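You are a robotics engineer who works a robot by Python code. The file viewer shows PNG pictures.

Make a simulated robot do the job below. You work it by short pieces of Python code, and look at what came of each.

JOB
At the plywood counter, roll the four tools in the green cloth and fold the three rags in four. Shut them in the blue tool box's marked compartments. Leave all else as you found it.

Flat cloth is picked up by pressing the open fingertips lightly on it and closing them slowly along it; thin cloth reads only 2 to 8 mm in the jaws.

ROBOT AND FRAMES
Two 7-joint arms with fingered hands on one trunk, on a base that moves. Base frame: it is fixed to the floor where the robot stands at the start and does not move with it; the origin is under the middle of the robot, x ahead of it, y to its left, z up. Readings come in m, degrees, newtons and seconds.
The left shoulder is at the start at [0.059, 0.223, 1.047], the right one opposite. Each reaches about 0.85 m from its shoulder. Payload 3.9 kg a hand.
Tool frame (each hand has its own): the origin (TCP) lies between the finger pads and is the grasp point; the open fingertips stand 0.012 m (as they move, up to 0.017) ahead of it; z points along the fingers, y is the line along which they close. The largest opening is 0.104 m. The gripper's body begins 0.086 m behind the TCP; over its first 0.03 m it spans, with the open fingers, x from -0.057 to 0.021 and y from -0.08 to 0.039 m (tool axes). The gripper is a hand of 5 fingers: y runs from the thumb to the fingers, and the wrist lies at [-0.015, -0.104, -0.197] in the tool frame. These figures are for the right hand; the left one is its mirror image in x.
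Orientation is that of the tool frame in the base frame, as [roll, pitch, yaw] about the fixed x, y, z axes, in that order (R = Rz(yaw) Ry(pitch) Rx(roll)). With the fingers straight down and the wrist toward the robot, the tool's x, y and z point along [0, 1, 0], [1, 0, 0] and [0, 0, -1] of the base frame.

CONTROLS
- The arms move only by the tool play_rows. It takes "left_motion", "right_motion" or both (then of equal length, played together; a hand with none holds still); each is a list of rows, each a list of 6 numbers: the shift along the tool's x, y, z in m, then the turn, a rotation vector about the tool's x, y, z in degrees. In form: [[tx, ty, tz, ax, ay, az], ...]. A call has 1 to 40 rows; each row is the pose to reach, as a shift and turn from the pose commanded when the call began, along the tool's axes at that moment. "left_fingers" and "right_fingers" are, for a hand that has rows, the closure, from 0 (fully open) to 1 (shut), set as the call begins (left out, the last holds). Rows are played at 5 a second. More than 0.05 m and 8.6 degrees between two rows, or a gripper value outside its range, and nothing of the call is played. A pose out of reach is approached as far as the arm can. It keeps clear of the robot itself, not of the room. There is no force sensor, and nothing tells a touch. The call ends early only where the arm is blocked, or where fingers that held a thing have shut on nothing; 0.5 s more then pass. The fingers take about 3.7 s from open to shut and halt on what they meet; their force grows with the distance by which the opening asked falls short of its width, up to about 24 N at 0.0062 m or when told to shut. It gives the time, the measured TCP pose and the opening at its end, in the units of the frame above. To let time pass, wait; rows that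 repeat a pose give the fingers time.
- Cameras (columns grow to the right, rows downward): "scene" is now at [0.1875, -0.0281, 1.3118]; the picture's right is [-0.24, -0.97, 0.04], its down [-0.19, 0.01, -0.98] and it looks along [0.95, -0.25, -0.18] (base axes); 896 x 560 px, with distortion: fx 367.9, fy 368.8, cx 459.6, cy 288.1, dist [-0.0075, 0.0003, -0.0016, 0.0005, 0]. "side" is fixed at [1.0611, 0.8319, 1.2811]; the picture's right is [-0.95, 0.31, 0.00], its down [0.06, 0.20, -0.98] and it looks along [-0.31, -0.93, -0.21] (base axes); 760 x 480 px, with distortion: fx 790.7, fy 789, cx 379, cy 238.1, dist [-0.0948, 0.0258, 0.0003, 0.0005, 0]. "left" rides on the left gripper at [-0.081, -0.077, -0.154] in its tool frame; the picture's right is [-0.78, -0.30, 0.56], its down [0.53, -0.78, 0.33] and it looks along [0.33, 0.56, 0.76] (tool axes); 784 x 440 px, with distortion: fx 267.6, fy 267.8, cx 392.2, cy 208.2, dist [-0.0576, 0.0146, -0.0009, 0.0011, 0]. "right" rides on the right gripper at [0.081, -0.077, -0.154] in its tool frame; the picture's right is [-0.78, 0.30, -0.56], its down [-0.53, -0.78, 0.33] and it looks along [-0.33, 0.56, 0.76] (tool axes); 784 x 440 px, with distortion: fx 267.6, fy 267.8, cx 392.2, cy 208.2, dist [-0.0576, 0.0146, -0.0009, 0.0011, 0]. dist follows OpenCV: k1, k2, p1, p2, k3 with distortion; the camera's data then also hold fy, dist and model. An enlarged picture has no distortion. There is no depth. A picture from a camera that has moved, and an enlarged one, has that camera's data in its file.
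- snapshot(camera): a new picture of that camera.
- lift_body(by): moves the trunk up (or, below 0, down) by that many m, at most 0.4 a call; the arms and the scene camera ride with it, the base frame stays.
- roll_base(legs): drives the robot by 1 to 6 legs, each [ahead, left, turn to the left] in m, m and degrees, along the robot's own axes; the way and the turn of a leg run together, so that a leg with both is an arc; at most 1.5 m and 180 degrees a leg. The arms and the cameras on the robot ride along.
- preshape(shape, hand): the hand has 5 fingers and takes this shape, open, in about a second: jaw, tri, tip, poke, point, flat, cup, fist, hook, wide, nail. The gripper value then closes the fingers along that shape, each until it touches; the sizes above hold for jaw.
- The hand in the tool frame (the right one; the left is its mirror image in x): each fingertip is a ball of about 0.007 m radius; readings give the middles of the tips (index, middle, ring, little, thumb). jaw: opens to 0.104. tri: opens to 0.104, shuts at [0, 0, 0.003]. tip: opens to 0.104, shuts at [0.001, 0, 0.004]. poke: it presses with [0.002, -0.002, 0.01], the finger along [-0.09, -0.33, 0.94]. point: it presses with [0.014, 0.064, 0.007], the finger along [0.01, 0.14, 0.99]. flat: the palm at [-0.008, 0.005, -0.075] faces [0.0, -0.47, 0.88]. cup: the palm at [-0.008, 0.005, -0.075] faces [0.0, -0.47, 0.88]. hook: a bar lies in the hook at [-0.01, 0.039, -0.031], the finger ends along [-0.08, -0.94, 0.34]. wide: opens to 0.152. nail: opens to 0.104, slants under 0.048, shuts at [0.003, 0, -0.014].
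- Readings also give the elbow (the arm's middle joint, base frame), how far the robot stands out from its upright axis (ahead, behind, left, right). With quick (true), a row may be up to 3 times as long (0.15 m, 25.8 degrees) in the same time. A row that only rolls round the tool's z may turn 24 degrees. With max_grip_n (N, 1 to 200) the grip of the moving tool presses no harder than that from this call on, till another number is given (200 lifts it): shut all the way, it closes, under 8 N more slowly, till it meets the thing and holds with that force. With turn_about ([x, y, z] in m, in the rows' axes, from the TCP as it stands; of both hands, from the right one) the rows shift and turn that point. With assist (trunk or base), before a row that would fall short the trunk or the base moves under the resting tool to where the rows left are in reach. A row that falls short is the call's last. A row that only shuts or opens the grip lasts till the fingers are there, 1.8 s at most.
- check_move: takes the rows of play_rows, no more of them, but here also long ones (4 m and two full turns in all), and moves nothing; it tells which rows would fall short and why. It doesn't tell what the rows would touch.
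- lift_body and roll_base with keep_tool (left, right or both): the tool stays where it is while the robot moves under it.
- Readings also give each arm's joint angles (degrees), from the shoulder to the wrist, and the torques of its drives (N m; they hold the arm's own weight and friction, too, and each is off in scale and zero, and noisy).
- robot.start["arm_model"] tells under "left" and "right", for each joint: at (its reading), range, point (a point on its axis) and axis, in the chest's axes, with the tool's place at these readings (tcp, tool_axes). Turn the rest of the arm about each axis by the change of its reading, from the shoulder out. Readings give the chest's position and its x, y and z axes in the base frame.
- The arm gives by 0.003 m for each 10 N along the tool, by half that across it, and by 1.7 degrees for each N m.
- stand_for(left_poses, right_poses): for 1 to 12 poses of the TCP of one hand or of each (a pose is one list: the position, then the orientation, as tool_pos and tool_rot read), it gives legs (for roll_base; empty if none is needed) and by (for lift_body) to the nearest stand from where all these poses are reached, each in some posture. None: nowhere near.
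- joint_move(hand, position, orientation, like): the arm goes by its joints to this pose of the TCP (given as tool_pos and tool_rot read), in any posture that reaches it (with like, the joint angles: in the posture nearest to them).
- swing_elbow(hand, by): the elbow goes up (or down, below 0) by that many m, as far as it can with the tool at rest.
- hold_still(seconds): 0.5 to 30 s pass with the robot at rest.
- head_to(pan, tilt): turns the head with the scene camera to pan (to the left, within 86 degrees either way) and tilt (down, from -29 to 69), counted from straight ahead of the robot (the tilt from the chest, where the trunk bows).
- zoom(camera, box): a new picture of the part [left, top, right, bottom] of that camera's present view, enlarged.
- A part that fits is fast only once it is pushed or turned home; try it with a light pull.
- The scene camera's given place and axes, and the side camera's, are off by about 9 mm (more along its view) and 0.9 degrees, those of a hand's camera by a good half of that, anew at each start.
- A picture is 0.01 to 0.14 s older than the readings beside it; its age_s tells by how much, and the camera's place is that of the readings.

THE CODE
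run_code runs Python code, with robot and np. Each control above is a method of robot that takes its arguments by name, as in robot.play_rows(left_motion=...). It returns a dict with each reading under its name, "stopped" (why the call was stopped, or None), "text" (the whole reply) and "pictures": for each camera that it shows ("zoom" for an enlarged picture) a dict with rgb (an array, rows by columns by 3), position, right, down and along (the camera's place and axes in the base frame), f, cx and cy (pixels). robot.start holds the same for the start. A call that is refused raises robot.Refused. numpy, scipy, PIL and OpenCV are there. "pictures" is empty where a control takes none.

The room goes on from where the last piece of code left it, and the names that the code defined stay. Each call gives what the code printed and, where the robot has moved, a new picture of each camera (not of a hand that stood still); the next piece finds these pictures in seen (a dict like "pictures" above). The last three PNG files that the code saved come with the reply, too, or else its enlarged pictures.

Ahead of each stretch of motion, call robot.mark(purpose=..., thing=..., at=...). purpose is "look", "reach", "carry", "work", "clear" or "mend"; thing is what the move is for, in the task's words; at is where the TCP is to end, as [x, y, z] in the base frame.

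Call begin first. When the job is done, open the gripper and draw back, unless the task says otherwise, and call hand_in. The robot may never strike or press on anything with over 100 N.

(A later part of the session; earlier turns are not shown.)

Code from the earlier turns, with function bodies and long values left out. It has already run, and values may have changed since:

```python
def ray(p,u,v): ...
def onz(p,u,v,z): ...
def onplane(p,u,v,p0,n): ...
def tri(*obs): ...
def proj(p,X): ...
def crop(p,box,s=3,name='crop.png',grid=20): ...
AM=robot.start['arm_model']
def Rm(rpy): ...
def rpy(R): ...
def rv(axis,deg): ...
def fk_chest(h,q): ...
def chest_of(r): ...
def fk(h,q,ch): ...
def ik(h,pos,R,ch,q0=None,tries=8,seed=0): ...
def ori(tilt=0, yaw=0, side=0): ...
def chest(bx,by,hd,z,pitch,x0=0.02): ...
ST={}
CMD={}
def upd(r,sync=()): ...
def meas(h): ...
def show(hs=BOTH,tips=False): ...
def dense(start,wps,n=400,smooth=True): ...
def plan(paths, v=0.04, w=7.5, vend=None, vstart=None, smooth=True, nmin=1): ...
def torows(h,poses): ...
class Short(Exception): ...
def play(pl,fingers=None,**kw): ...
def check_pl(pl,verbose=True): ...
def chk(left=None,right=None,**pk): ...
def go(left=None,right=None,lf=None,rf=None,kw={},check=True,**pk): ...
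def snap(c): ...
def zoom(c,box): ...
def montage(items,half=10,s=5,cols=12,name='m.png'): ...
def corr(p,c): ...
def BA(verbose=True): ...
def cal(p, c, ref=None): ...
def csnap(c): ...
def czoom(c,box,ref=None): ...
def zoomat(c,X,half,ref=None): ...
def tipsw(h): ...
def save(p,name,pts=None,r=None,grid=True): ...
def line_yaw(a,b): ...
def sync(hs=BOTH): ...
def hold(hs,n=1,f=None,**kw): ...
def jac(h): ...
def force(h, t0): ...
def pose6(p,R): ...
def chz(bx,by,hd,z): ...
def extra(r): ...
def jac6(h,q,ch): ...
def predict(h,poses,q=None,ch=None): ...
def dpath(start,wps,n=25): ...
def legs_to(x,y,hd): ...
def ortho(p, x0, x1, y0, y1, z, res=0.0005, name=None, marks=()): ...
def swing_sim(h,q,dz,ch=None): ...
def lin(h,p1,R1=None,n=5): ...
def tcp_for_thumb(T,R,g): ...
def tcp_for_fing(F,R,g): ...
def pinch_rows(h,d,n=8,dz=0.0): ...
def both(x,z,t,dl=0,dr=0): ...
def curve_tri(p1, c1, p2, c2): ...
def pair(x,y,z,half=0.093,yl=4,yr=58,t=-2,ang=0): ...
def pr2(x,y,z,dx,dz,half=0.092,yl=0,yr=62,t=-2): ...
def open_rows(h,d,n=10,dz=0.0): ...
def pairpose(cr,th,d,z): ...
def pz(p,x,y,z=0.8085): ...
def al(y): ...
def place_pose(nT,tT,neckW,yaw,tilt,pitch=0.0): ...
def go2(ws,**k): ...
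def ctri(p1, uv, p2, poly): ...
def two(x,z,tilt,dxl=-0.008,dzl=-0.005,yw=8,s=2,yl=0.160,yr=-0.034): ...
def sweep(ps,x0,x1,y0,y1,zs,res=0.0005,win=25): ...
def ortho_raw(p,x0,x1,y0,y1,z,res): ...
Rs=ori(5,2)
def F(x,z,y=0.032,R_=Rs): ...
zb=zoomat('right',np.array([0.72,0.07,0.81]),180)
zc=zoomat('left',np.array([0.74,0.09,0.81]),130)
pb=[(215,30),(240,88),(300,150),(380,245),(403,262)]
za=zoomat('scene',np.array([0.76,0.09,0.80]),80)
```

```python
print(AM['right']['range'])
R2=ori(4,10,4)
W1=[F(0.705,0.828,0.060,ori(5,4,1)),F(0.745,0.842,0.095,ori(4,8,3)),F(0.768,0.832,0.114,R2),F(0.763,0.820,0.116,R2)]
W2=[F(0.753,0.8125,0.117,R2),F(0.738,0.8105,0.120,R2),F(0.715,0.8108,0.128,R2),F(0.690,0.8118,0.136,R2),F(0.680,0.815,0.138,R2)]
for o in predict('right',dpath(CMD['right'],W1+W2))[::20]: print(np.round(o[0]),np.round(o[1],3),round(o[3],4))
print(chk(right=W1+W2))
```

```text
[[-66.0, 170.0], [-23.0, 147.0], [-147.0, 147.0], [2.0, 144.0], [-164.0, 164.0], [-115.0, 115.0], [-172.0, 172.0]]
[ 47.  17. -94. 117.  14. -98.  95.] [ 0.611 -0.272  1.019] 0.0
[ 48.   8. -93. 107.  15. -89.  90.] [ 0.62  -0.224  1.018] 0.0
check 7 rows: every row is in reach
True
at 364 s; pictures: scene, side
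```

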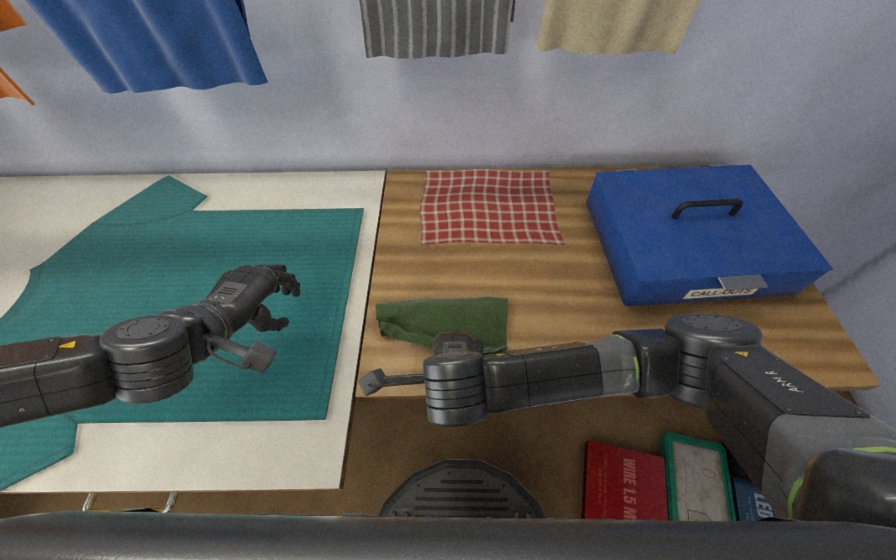

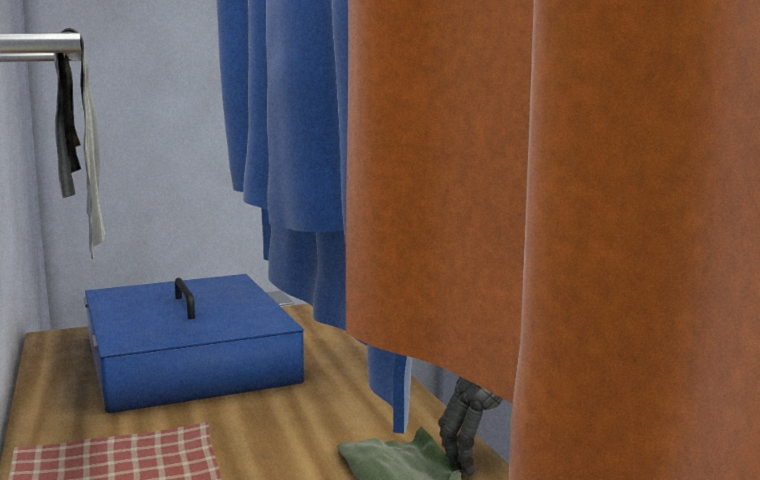

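```python
robot.mark(purpose='work',thing='green cloth',at=list(W2[-1][0]))
go(right=W1,v=0.018,vstart=0.008,vend=0.005)
go(right=W2,v=0.007,vstart=0.005,vend=0.006)
show(('right',),tips=True)
zb=zoomat('right',np.array([0.73,0.13,0.81]),200); save(zb,'b.png')
zc=zoomat('left',np.array([0.74,0.12,0.81]),130); save(zc,'c.png')
```

```text
t=369.2 stopped=None base=[0.366, 0.0157, 0.9] chest=[0.3355, 0.0218, 1.2371]
 right pos=[0.6381, 0.1309, 0.8227] rot=[-176.0, -3.9, 99.7] gap=0.0707 err=[-0.5  0.5  0.8] 0.1deg q=[46.8, 5.4, -95.5, 109.2, 12.5, -93.9, 92.9] elbow=[0.615, -0.211, 1.01]
   tips=[[0.6775, 0.1446, 0.8162], [0.6807, 0.1282, 0.8157], [0.6851, 0.1112, 0.8176], [0.6893, 0.0967, 0.8292], [0.5946, 0.1241, 0.8236]] tq=[13.64, -4.59, 4.01, 2.44, -0.71, 0.12, 0.07]
at 369 s; pictures: scene, right, side, b.png, c.png
```

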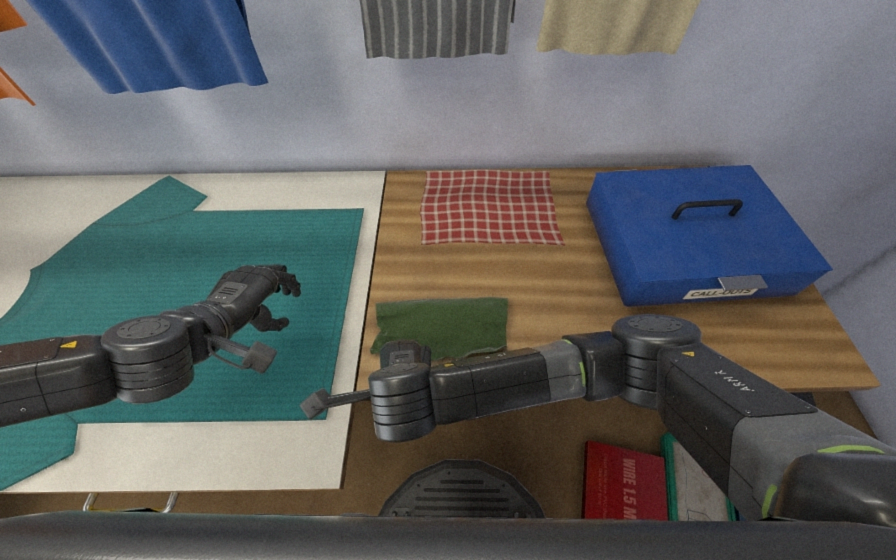

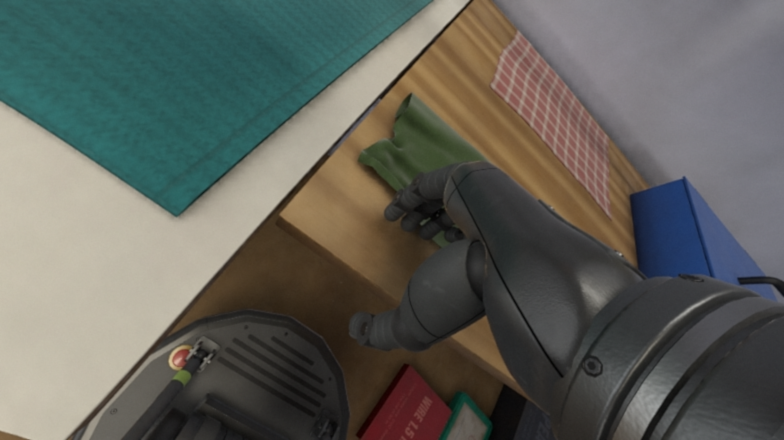

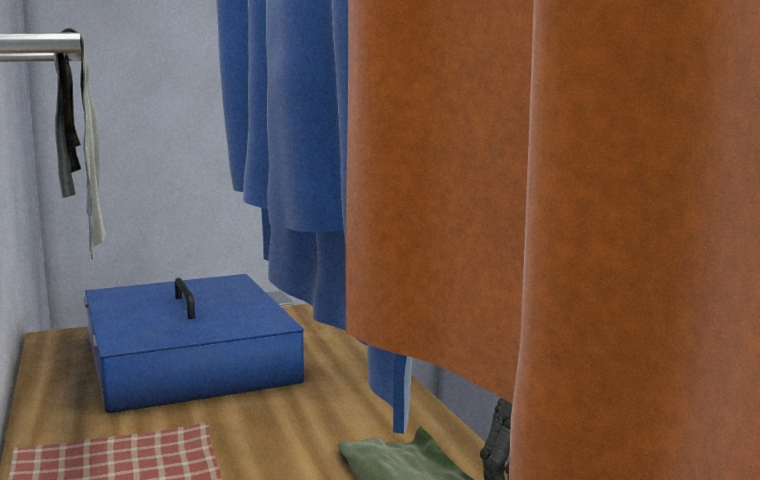

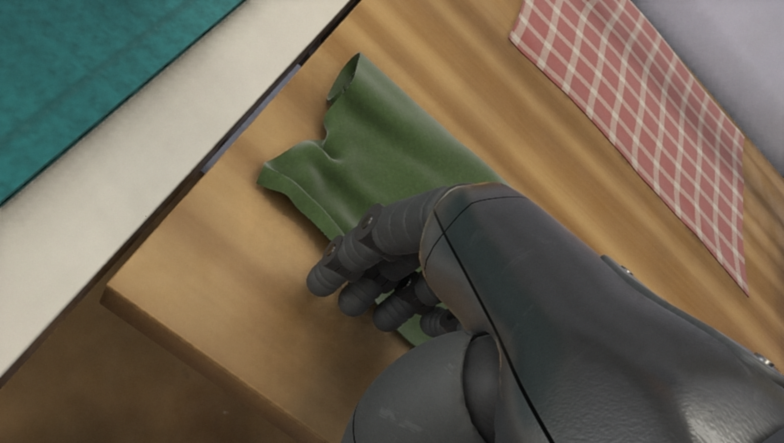

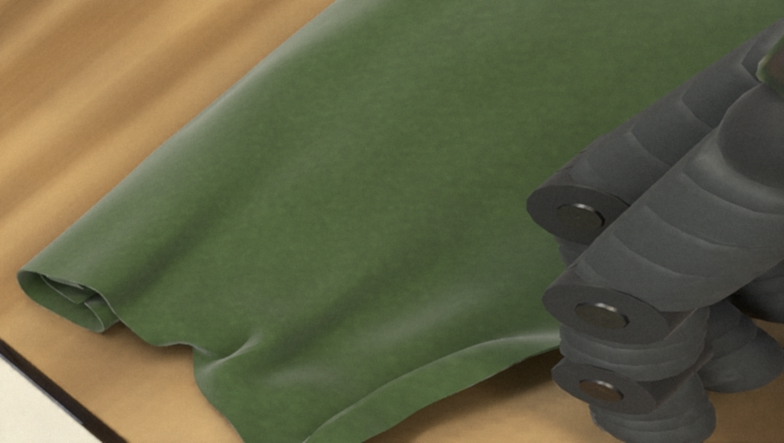

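```python
g=np.array([0.7915,0.053,0.8130]); Rg=ori(0,3)
robot.mark(purpose='reach',thing='tool roll',at=list(g))
go(right=[(np.array([0.655,0.12,0.848]),ori(3,8,3)),(np.array([0.74,0.075,0.868]),ori(1,5,1)),(g+[-0.003,0,0.04],Rg),(g+[0,0,0.022],Rg)],rf=0.27,vstart=0.012,vend=0.008)
show(('right',),tips=True)
zb=zoomat('right',np.array([0.78,0.07,0.81]),200); save(zb,'b.png')
zc=zoomat('left',np.array([0.78,0.10,0.81]),130); save(zc,'c.png')
```

```text
t=371.2 stopped=None base=[0.366, 0.0157, 0.9] chest=[0.3361, 0.0214, 1.2366]
 right pos=[0.7917, 0.0531, 0.8352] rot=[180.0, -0.1, 93.0] gap=0.0755 err=[0.2 0.1 0.2] 0.1deg q=[54.2, 15.5, -86.4, 99.5, 17.9, -83.8, 83.1] elbow=[0.639, -0.268, 1.048]
   tips=[[0.8361, 0.0617, 0.8309], [0.8368, 0.0438, 0.8312], [0.8385, 0.0275, 0.8353], [0.8414, 0.0133, 0.8498], [0.7466, 0.0511, 0.8321]] tq=[18.49, -1.28, 4.56, 2.15, -0.9, 0.25, 0.13]
at 371 s; pictures: scene, right, side, b.png, c.png
```

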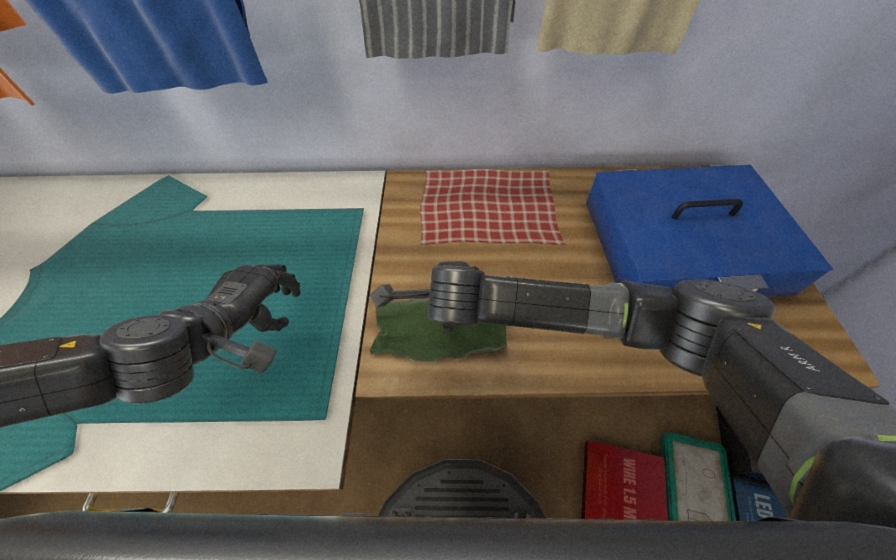

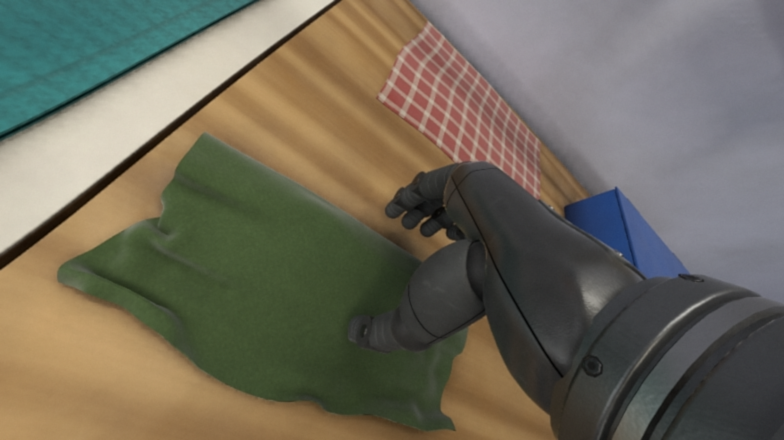

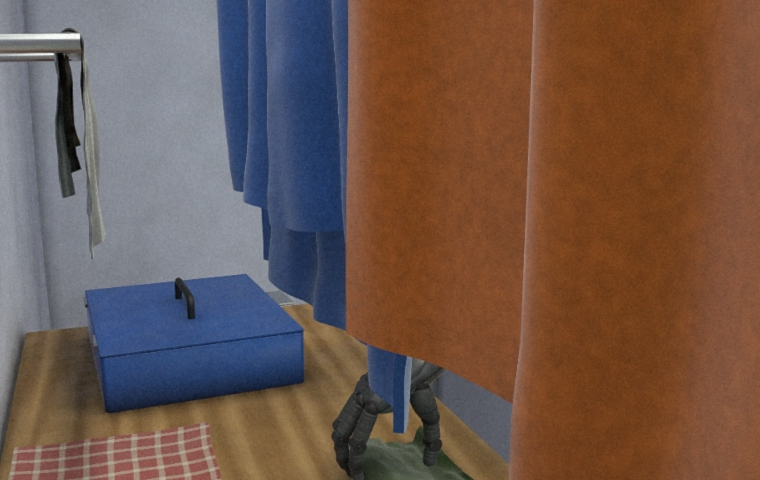

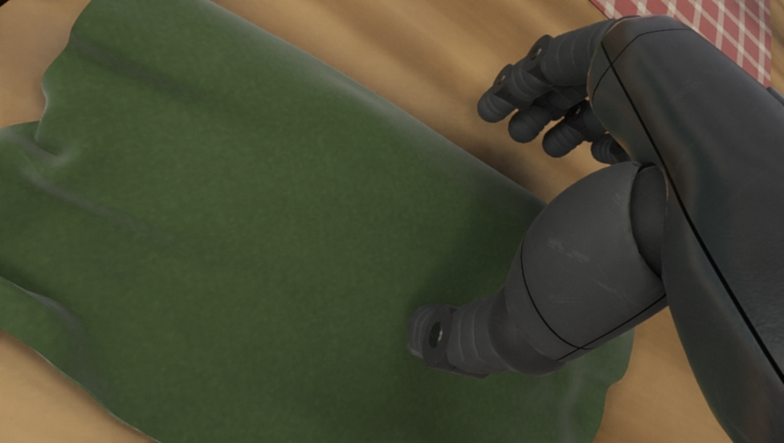

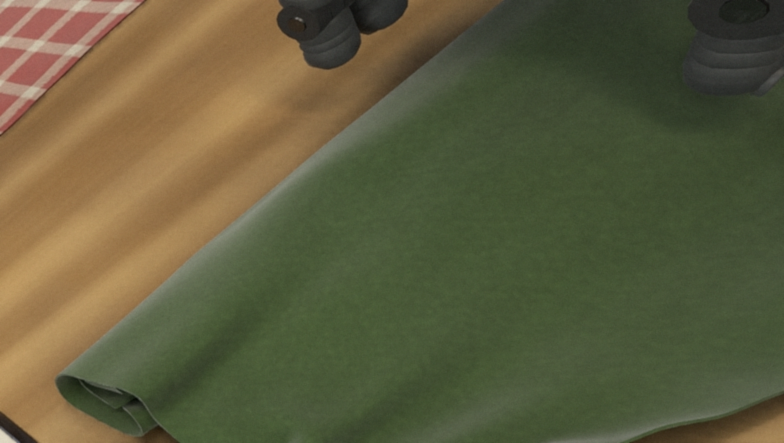

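```python
go(right=[(g,Rg)],vstart=0.008,vend=0.004)
show(('right',))
p2=g+[-0.004,0,0]
play({'right':lin('right',p2,n=6)+[(p2,Rg)]*4},{'right':0.69},max_grip_n=6)
show(('right',),tips=True)
zb=zoomat('right',np.array([0.78,0.08,0.81]),200); save(zb,'b.png')
zc=zoomat('left',np.array([0.78,0.12,0.81]),130); save(zc,'c.png')
```

```text
t=372.1 stopped=None base=[0.366, 0.0157, 0.9] chest=[0.3362, 0.0214, 1.2364]
 right pos=[0.7913, 0.0535, 0.8134] rot=[180.0, -0.1, 93.0] gap=0.0755 err=[-0.2  0.5  0.4] 0.1deg q=[53.2, 15.1, -88.4, 96.9, 16.5, -81.0, 84.4] elbow=[0.636, -0.266, 1.043]
t=375.1 stopped=None base=[0.366, 0.0157, 0.9] chest=[0.3361, 0.0214, 1.2364]
 right pos=[0.7879, 0.0532, 0.8145] rot=[179.9, -0.1, 93.0] gap=0.0511 err=[0.4 0.2 1.5] 0.1deg q=[53.0, 15.3, -88.4, 97.7, 16.1, -81.5, 84.7] elbow=[0.635, -0.267, 1.042]
   tips=[[0.8203, 0.0615, 0.8112], [0.8198, 0.0431, 0.8102], [0.8188, 0.0266, 0.8141], [0.818, 0.0128, 0.826], [0.7518, 0.0533, 0.8127]] tq=[16.9, -1.3, 4.1, 1.73, -0.32, 0.13, 0.05]
at 376 s; pictures: scene, right, side, b.png, c.png
```

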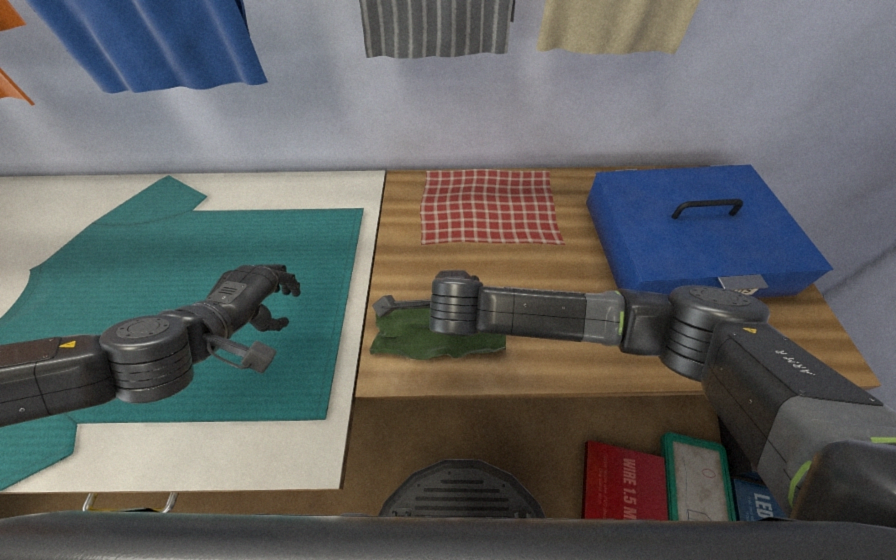

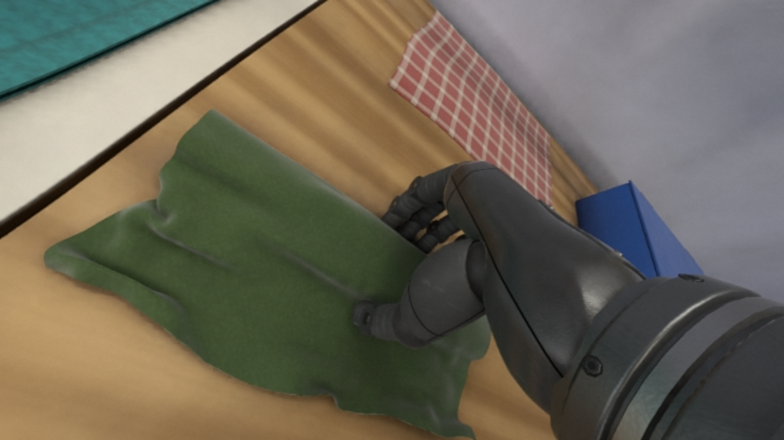

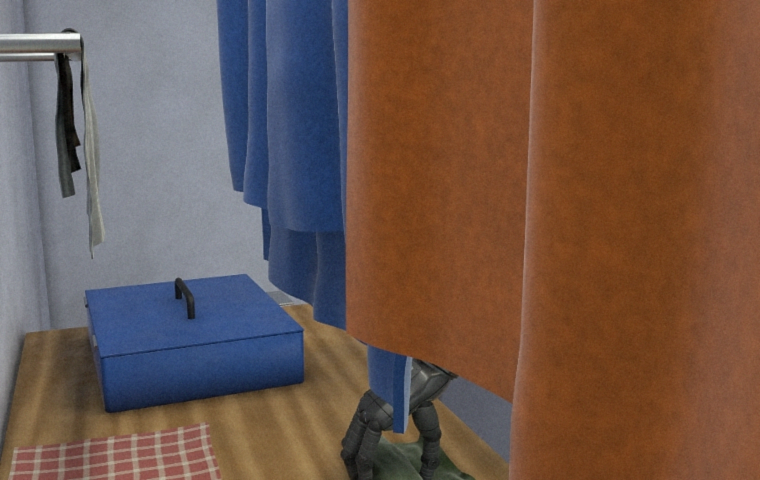

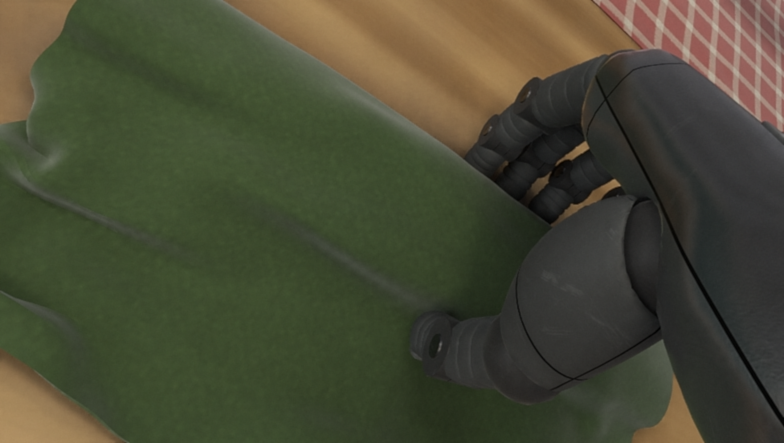

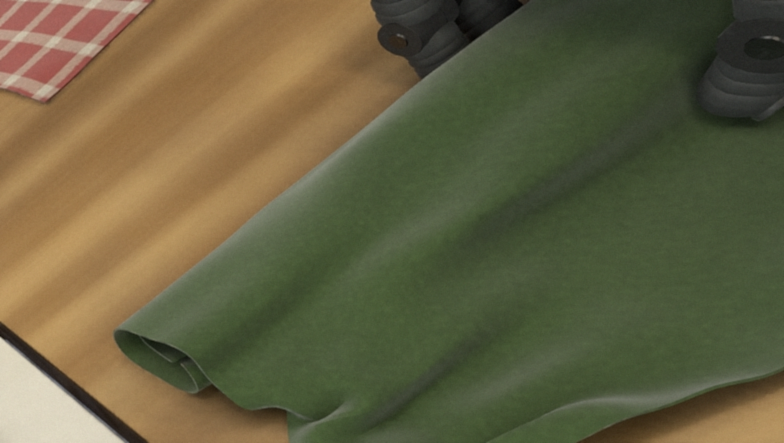

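```python
p2=p2+[0,0,-0.0018]
play({'right':[(p2,Rg)]*5},{'right':0.69},max_grip_n=11)
show(('right',),tips=True)
zb=zoomat('right',np.array([0.78,0.08,0.81]),200); save(zb,'b.png')
zc=zoomat('left',np.array([0.78,0.12,0.81]),130); save(zc,'c.png')
```

```text
t=379.5 stopped=None base=[0.366, 0.0157, 0.9] chest=[0.3356, 0.0214, 1.2364]
 right pos=[0.7882, 0.0533, 0.8139] rot=[179.9, -0.1, 93.0] gap=0.0503 err=[0.7 0.3 2.7] 0.1deg q=[53.0, 15.2, -88.4, 97.4, 16.1, -81.4, 84.7] elbow=[0.635, -0.267, 1.042]
   tips=[[0.8206, 0.0616, 0.8106], [0.8201, 0.0432, 0.8096], [0.8191, 0.0267, 0.8135], [0.8183, 0.0129, 0.8254], [0.7521, 0.0534, 0.8121]] tq=[15.99, -1.18, 3.58, 1.28, -0.26, 0.1, 0.05]
at 380 s; pictures: scene, side, b.png, c.png
```

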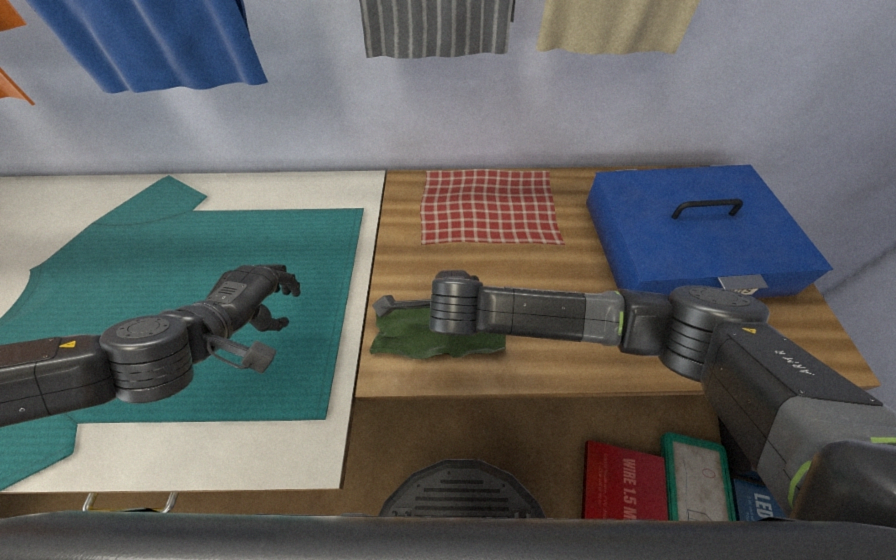

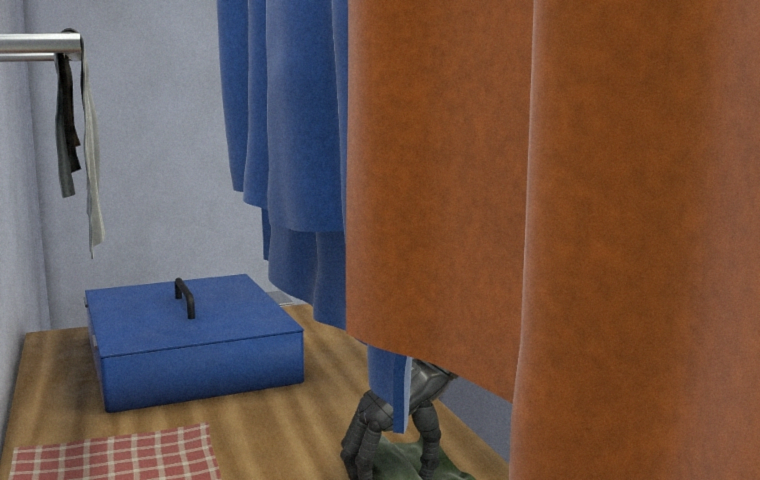

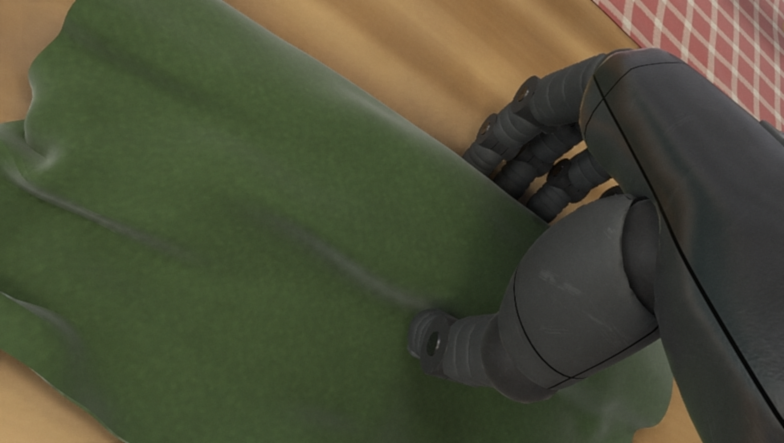

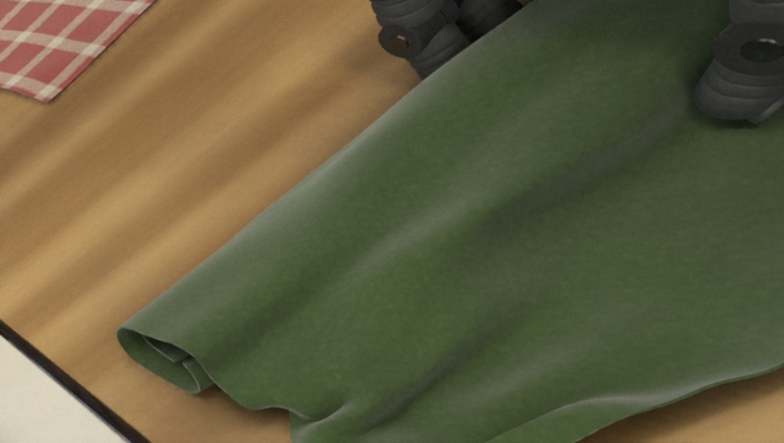

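```python
robot.mark(purpose='work',thing='tool roll',at=[0.788,0.053,0.89])
rows=[(np.array([0.7878,0.053,z]),Rg) for z in (0.8135,0.8155,0.8175,0.820,0.8225,0.825,0.828,0.831,0.834)]
try: play({'right':rows},{'right':0.85},max_grip_n=9)
except Short as e: print(e)
show(('right',),tips=True)
zb=zoomat('right',np.array([0.78,0.08,0.82]),200); save(zb,'b.png')
zc=zoomat('left',np.array([0.78,0.12,0.82]),130); save(zc,'c.png')
```

```text
t=383.1 stopped=None base=[0.366, 0.0157, 0.9] chest=[0.3361, 0.0214, 1.2364]
 right pos=[0.7883, 0.0538, 0.8349] rot=[180.0, -0.1, 93.0] gap=0.0196 err=[0.5 0.8 0.9] 0.1deg q=[54.2, 15.5, -86.8, 100.0, 17.8, -84.1, 83.7] elbow=[0.639, -0.268, 1.048]
   tips=[[0.8013, 0.0607, 0.8324], [0.8036, 0.0432, 0.8319], [0.8026, 0.0275, 0.8348], [0.8059, 0.013, 0.8467], [0.78, 0.054, 0.8347]] tq=[18.59, -1.49, 4.64, 1.79, -0.83, 0.23, 0.09]
at 384 s; pictures: scene, right, side, b.png, c.png
```

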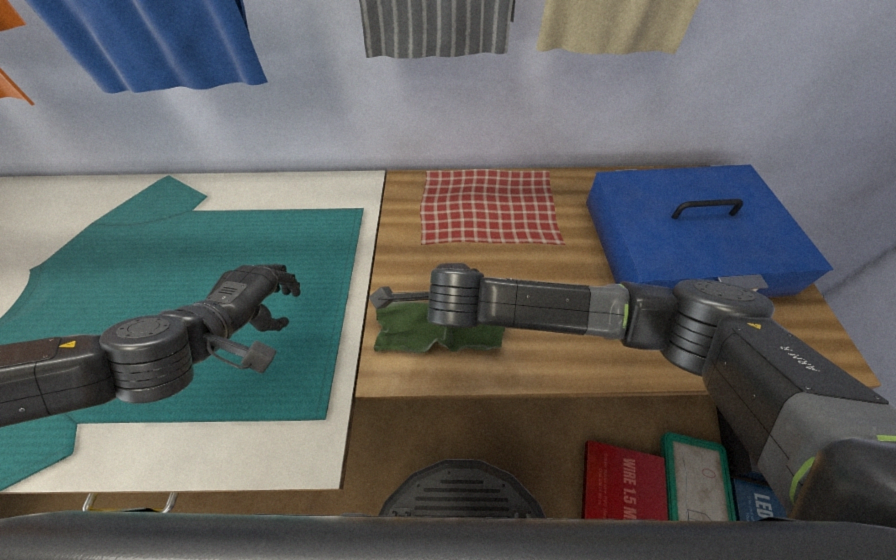

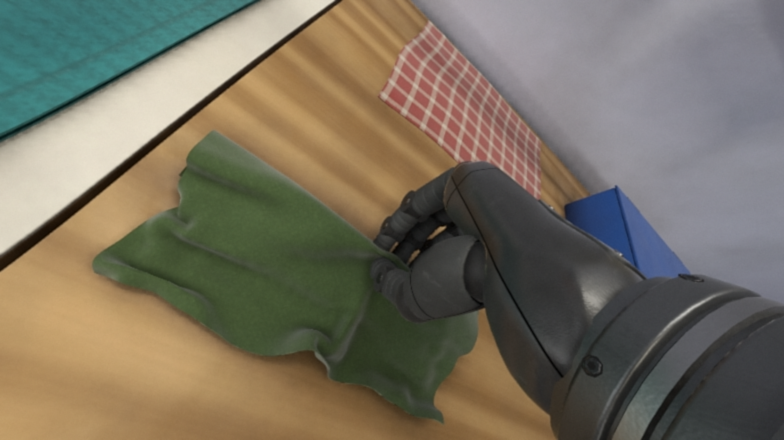

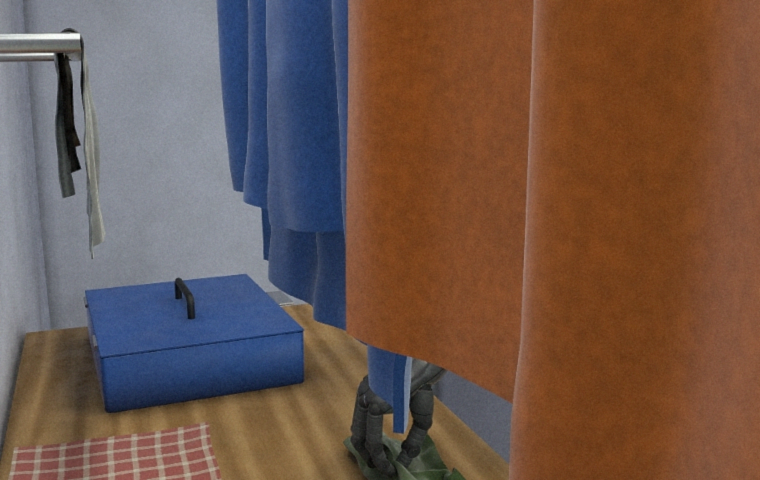

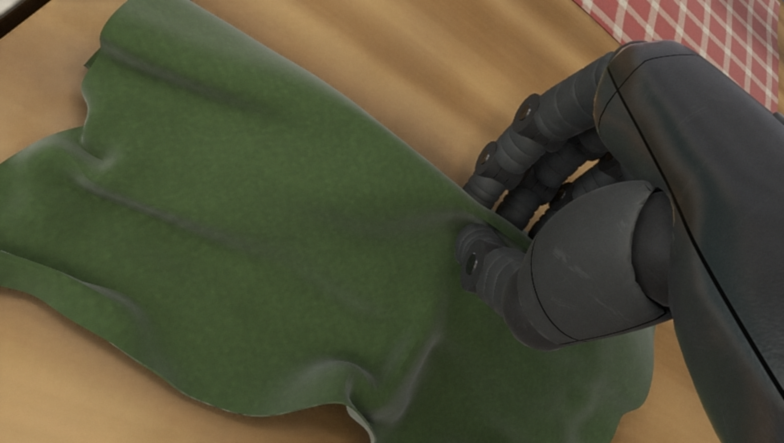

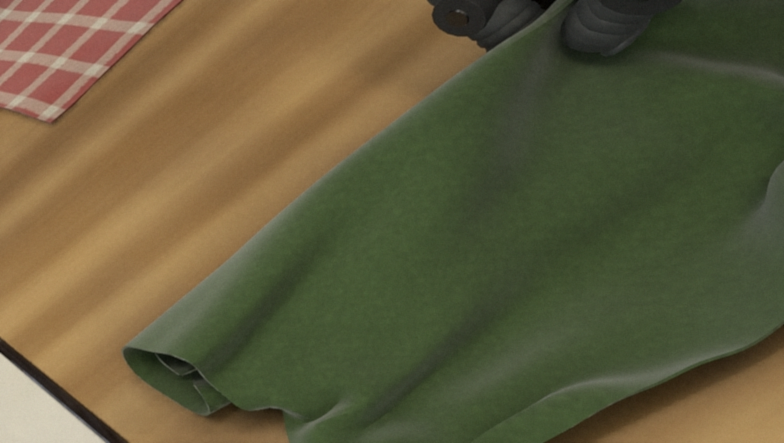

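```python
zs=zoomat('side',np.array([0.78,-0.02,0.82]),80); save(zs,'a.png')
za=zoomat('scene',np.array([0.77,0.07,0.80]),95); ortho(za,0.68,0.86,-0.10,0.22,0.812,0.00038,'o.png')
zc=zoomat('left',np.array([0.78,0.185,0.81]),60); save(zc,'c.png')
```

```text
at 384 s; pictures: a.png, o.png, c.png
```

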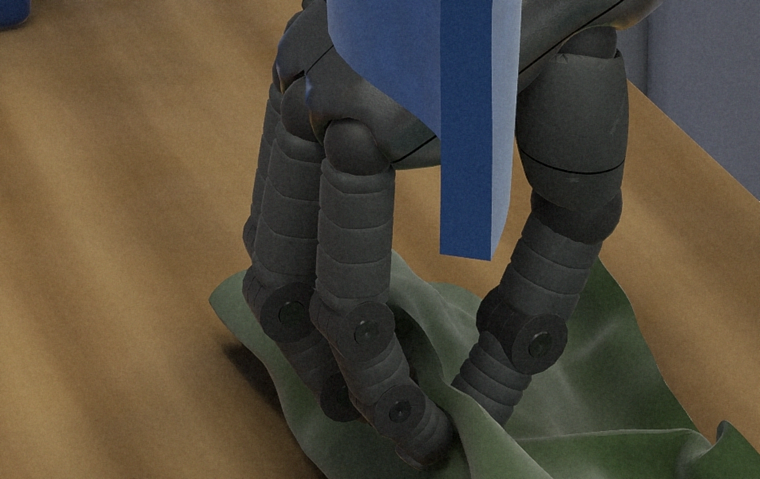

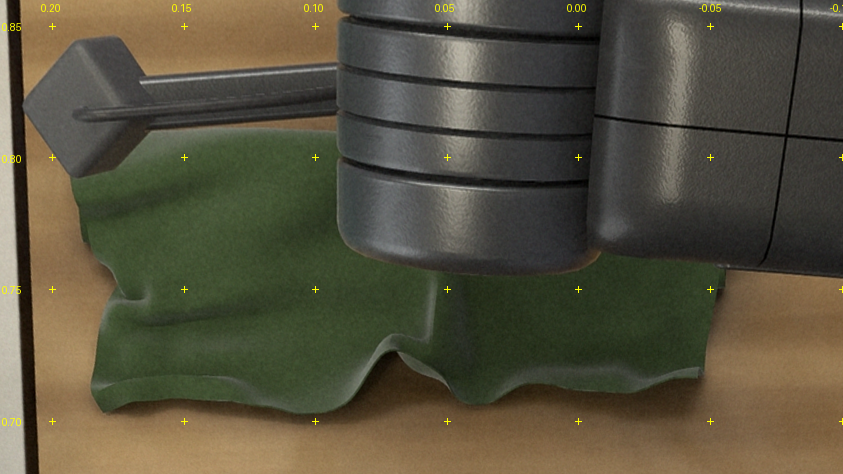

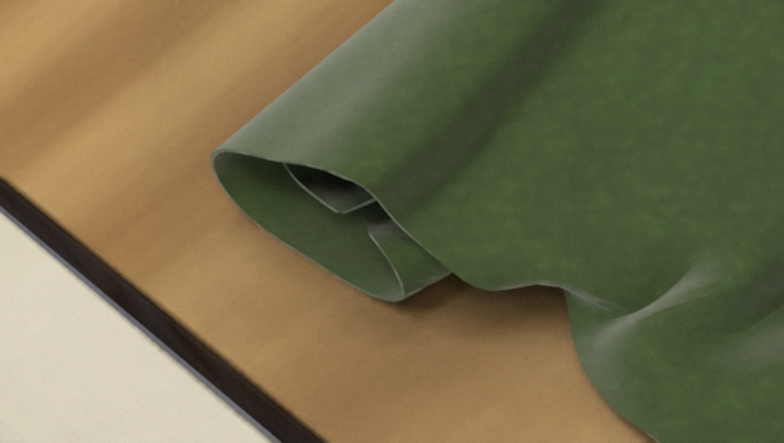

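```python
hold('right',2,1.0,max_grip_n=14)
show(('right',),tips=True); t0=ST['right_joint torques']
rows=[(np.array([0.7878,0.053,z]),Rg) for z in (0.837,0.841,0.845,0.849,0.853,0.856)]
try: play({'right':rows})
except Short as e: print(e)
show(('right',),tips=True)
zs=zoomat('side',np.array([0.78,-0.02,0.83]),80); save(zs,'a.png')
zb=zoomat('right',np.array([0.78,0.08,0.83]),220); save(zb,'b.png')
zc=zoomat('left',np.array([0.78,0.13,0.82]),130); save(zc,'c.png')
```

```text
t=384.8 stopped=None base=[0.366, 0.0157, 0.9] chest=[0.3362, 0.0214, 1.2364]
 right pos=[0.7882, 0.0537, 0.8347] rot=[180.0, -0.1, 93.0] gap=0.0044 err=[0.4 0.7 0.7] 0.1deg q=[54.2, 15.5, -86.8, 100.0, 17.8, -84.1, 83.7] elbow=[0.639, -0.268, 1.048]
   tips=[[0.7976, 0.0601, 0.8307], [0.7944, 0.0436, 0.8326], [0.7938, 0.0276, 0.8347], [0.7959, 0.0121, 0.847], [0.7838, 0.0551, 0.8332]] tq=[18.78, -1.65, 4.58, 2.1, -0.78, 0.19, 0.06]
t=386.6 stopped=None base=[0.366, 0.0157, 0.9] chest=[0.3362, 0.0214, 1.2364]
 right pos=[0.788, 0.054, 0.8568] rot=[180.0, -0.1, 93.0] gap=0.0 err=[0.2 1.  0.8] 0.1deg q=[55.5, 15.6, -85.1, 102.5, 19.5, -87.0, 82.9] elbow=[0.644, -0.269, 1.055]
   tips=[[0.7974, 0.0604, 0.8528], [0.7927, 0.0427, 0.854], [0.7907, 0.028, 0.8561], [0.7941, 0.0122, 0.8684], [0.784, 0.0538, 0.8557]] tq=[19.28, -1.82, 4.55, 1.81, -0.81, 0.24, 0.07]
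at 387 s; pictures: scene, right, side, a.png, b.png, c.png
```

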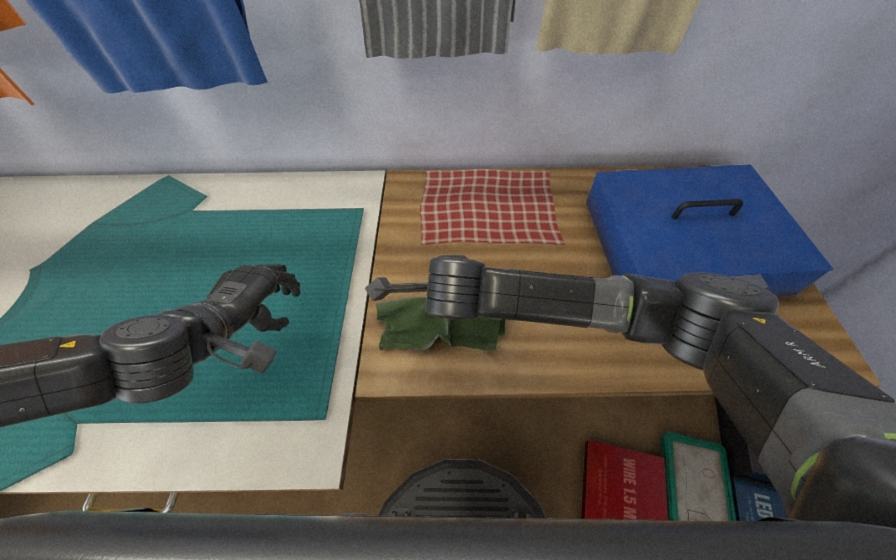

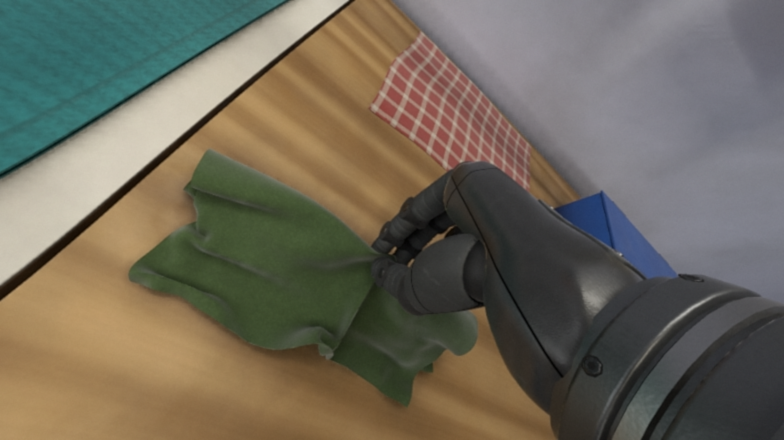

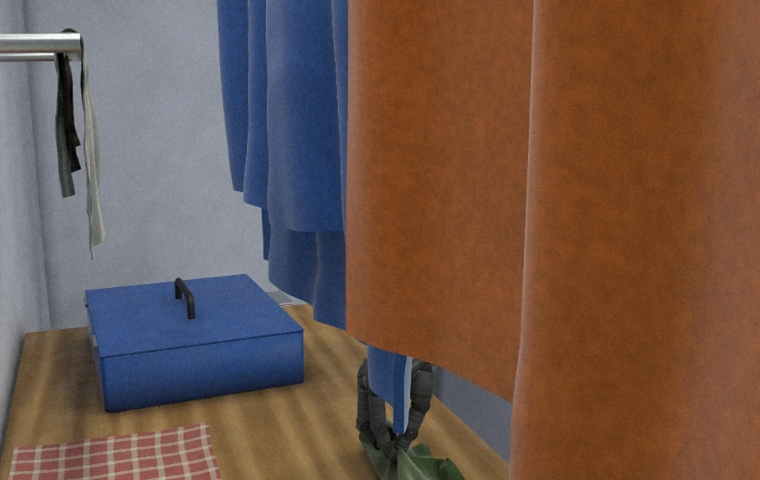

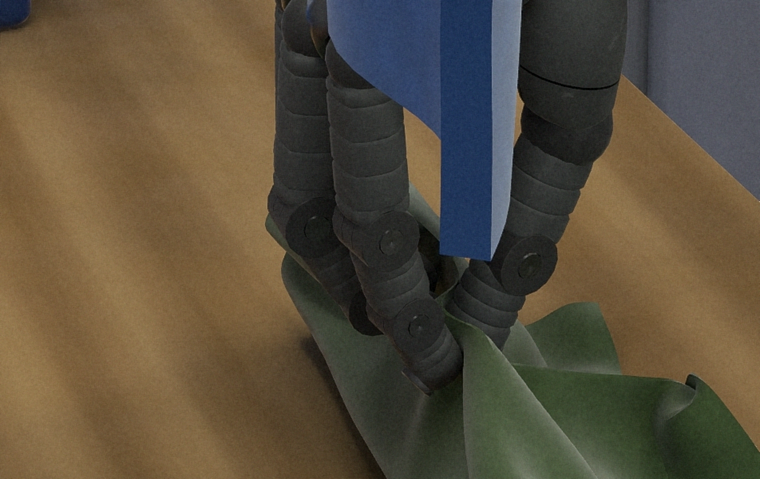

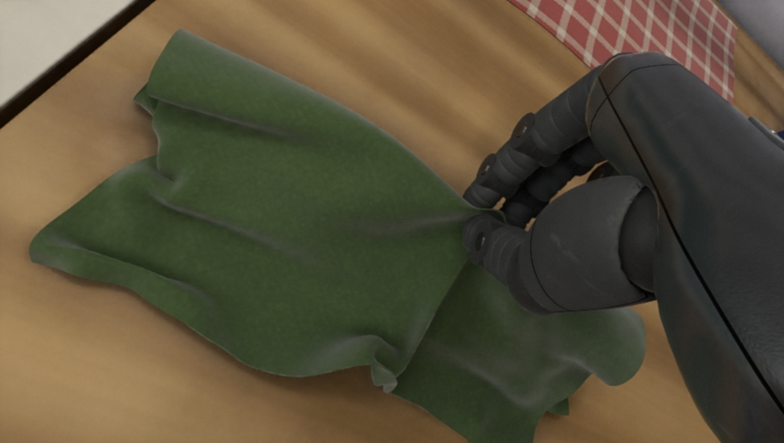

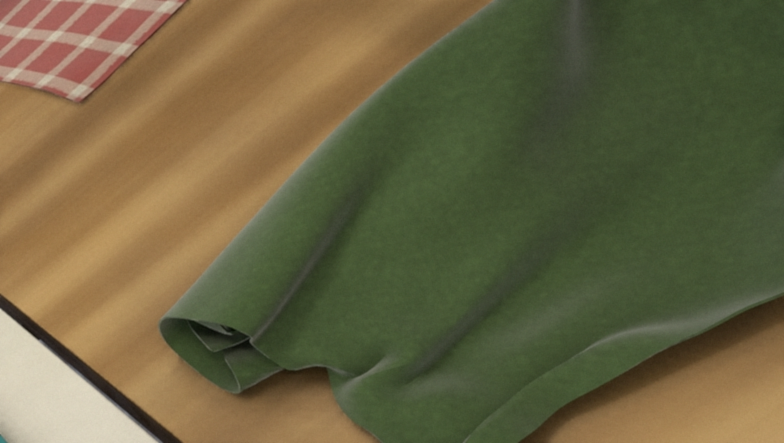

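```python
robot.mark(purpose='mend',thing='tool roll',at=[0.765,0.053,0.83])
go(right=[(np.array([0.778,0.053,0.846]),ori(-4,3)),(np.array([0.766,0.053,0.834]),ori(-8,3))],v=0.008,vstart=0.005,vend=0.005)
p=CMD['right'][0]
play({'right':lin('right',p+[0,0,0.004],n=6)},{'right':0.55})
robot.mark(purpose='reach',thing='tool roll',at=[0.785,-0.03,0.81])
go(right=[(p+[0.002,-0.004,0.03],ori(-6,4)),(np.array([0.78,-0.05,0.885]),ori(0,7,2))],vstart=0.008,vend=0.012,rf=0.3)
show(('right',))
za=zoomat('scene',np.array([0.77,0.07,0.80]),95); ortho(za,0.68,0.86,-0.10,0.22,0.812,0.00038,'o.png')
zb=zoomat('right',np.array([0.78,0.04,0.81]),220); save(zb,'b.png')
zc=zoomat('left',np.array([0.78,0.10,0.81]),150); save(zc,'c.png')
```

```text
t=392.1 stopped=None base=[0.366, 0.0157, 0.9] chest=[0.3358, 0.0201, 1.2369]
 right pos=[0.7798, -0.0497, 0.8857] rot=[179.7, -1.9, 97.1] gap=0.0736 err=[-0.2  0.3  0.7] 0.3deg q=[57.9, 36.8, -84.0, 118.5, 25.0, -78.8, 78.1] elbow=[0.613, -0.381, 1.092]
at 392 s; pictures: scene, right, side, o.png, b.png, c.png
```

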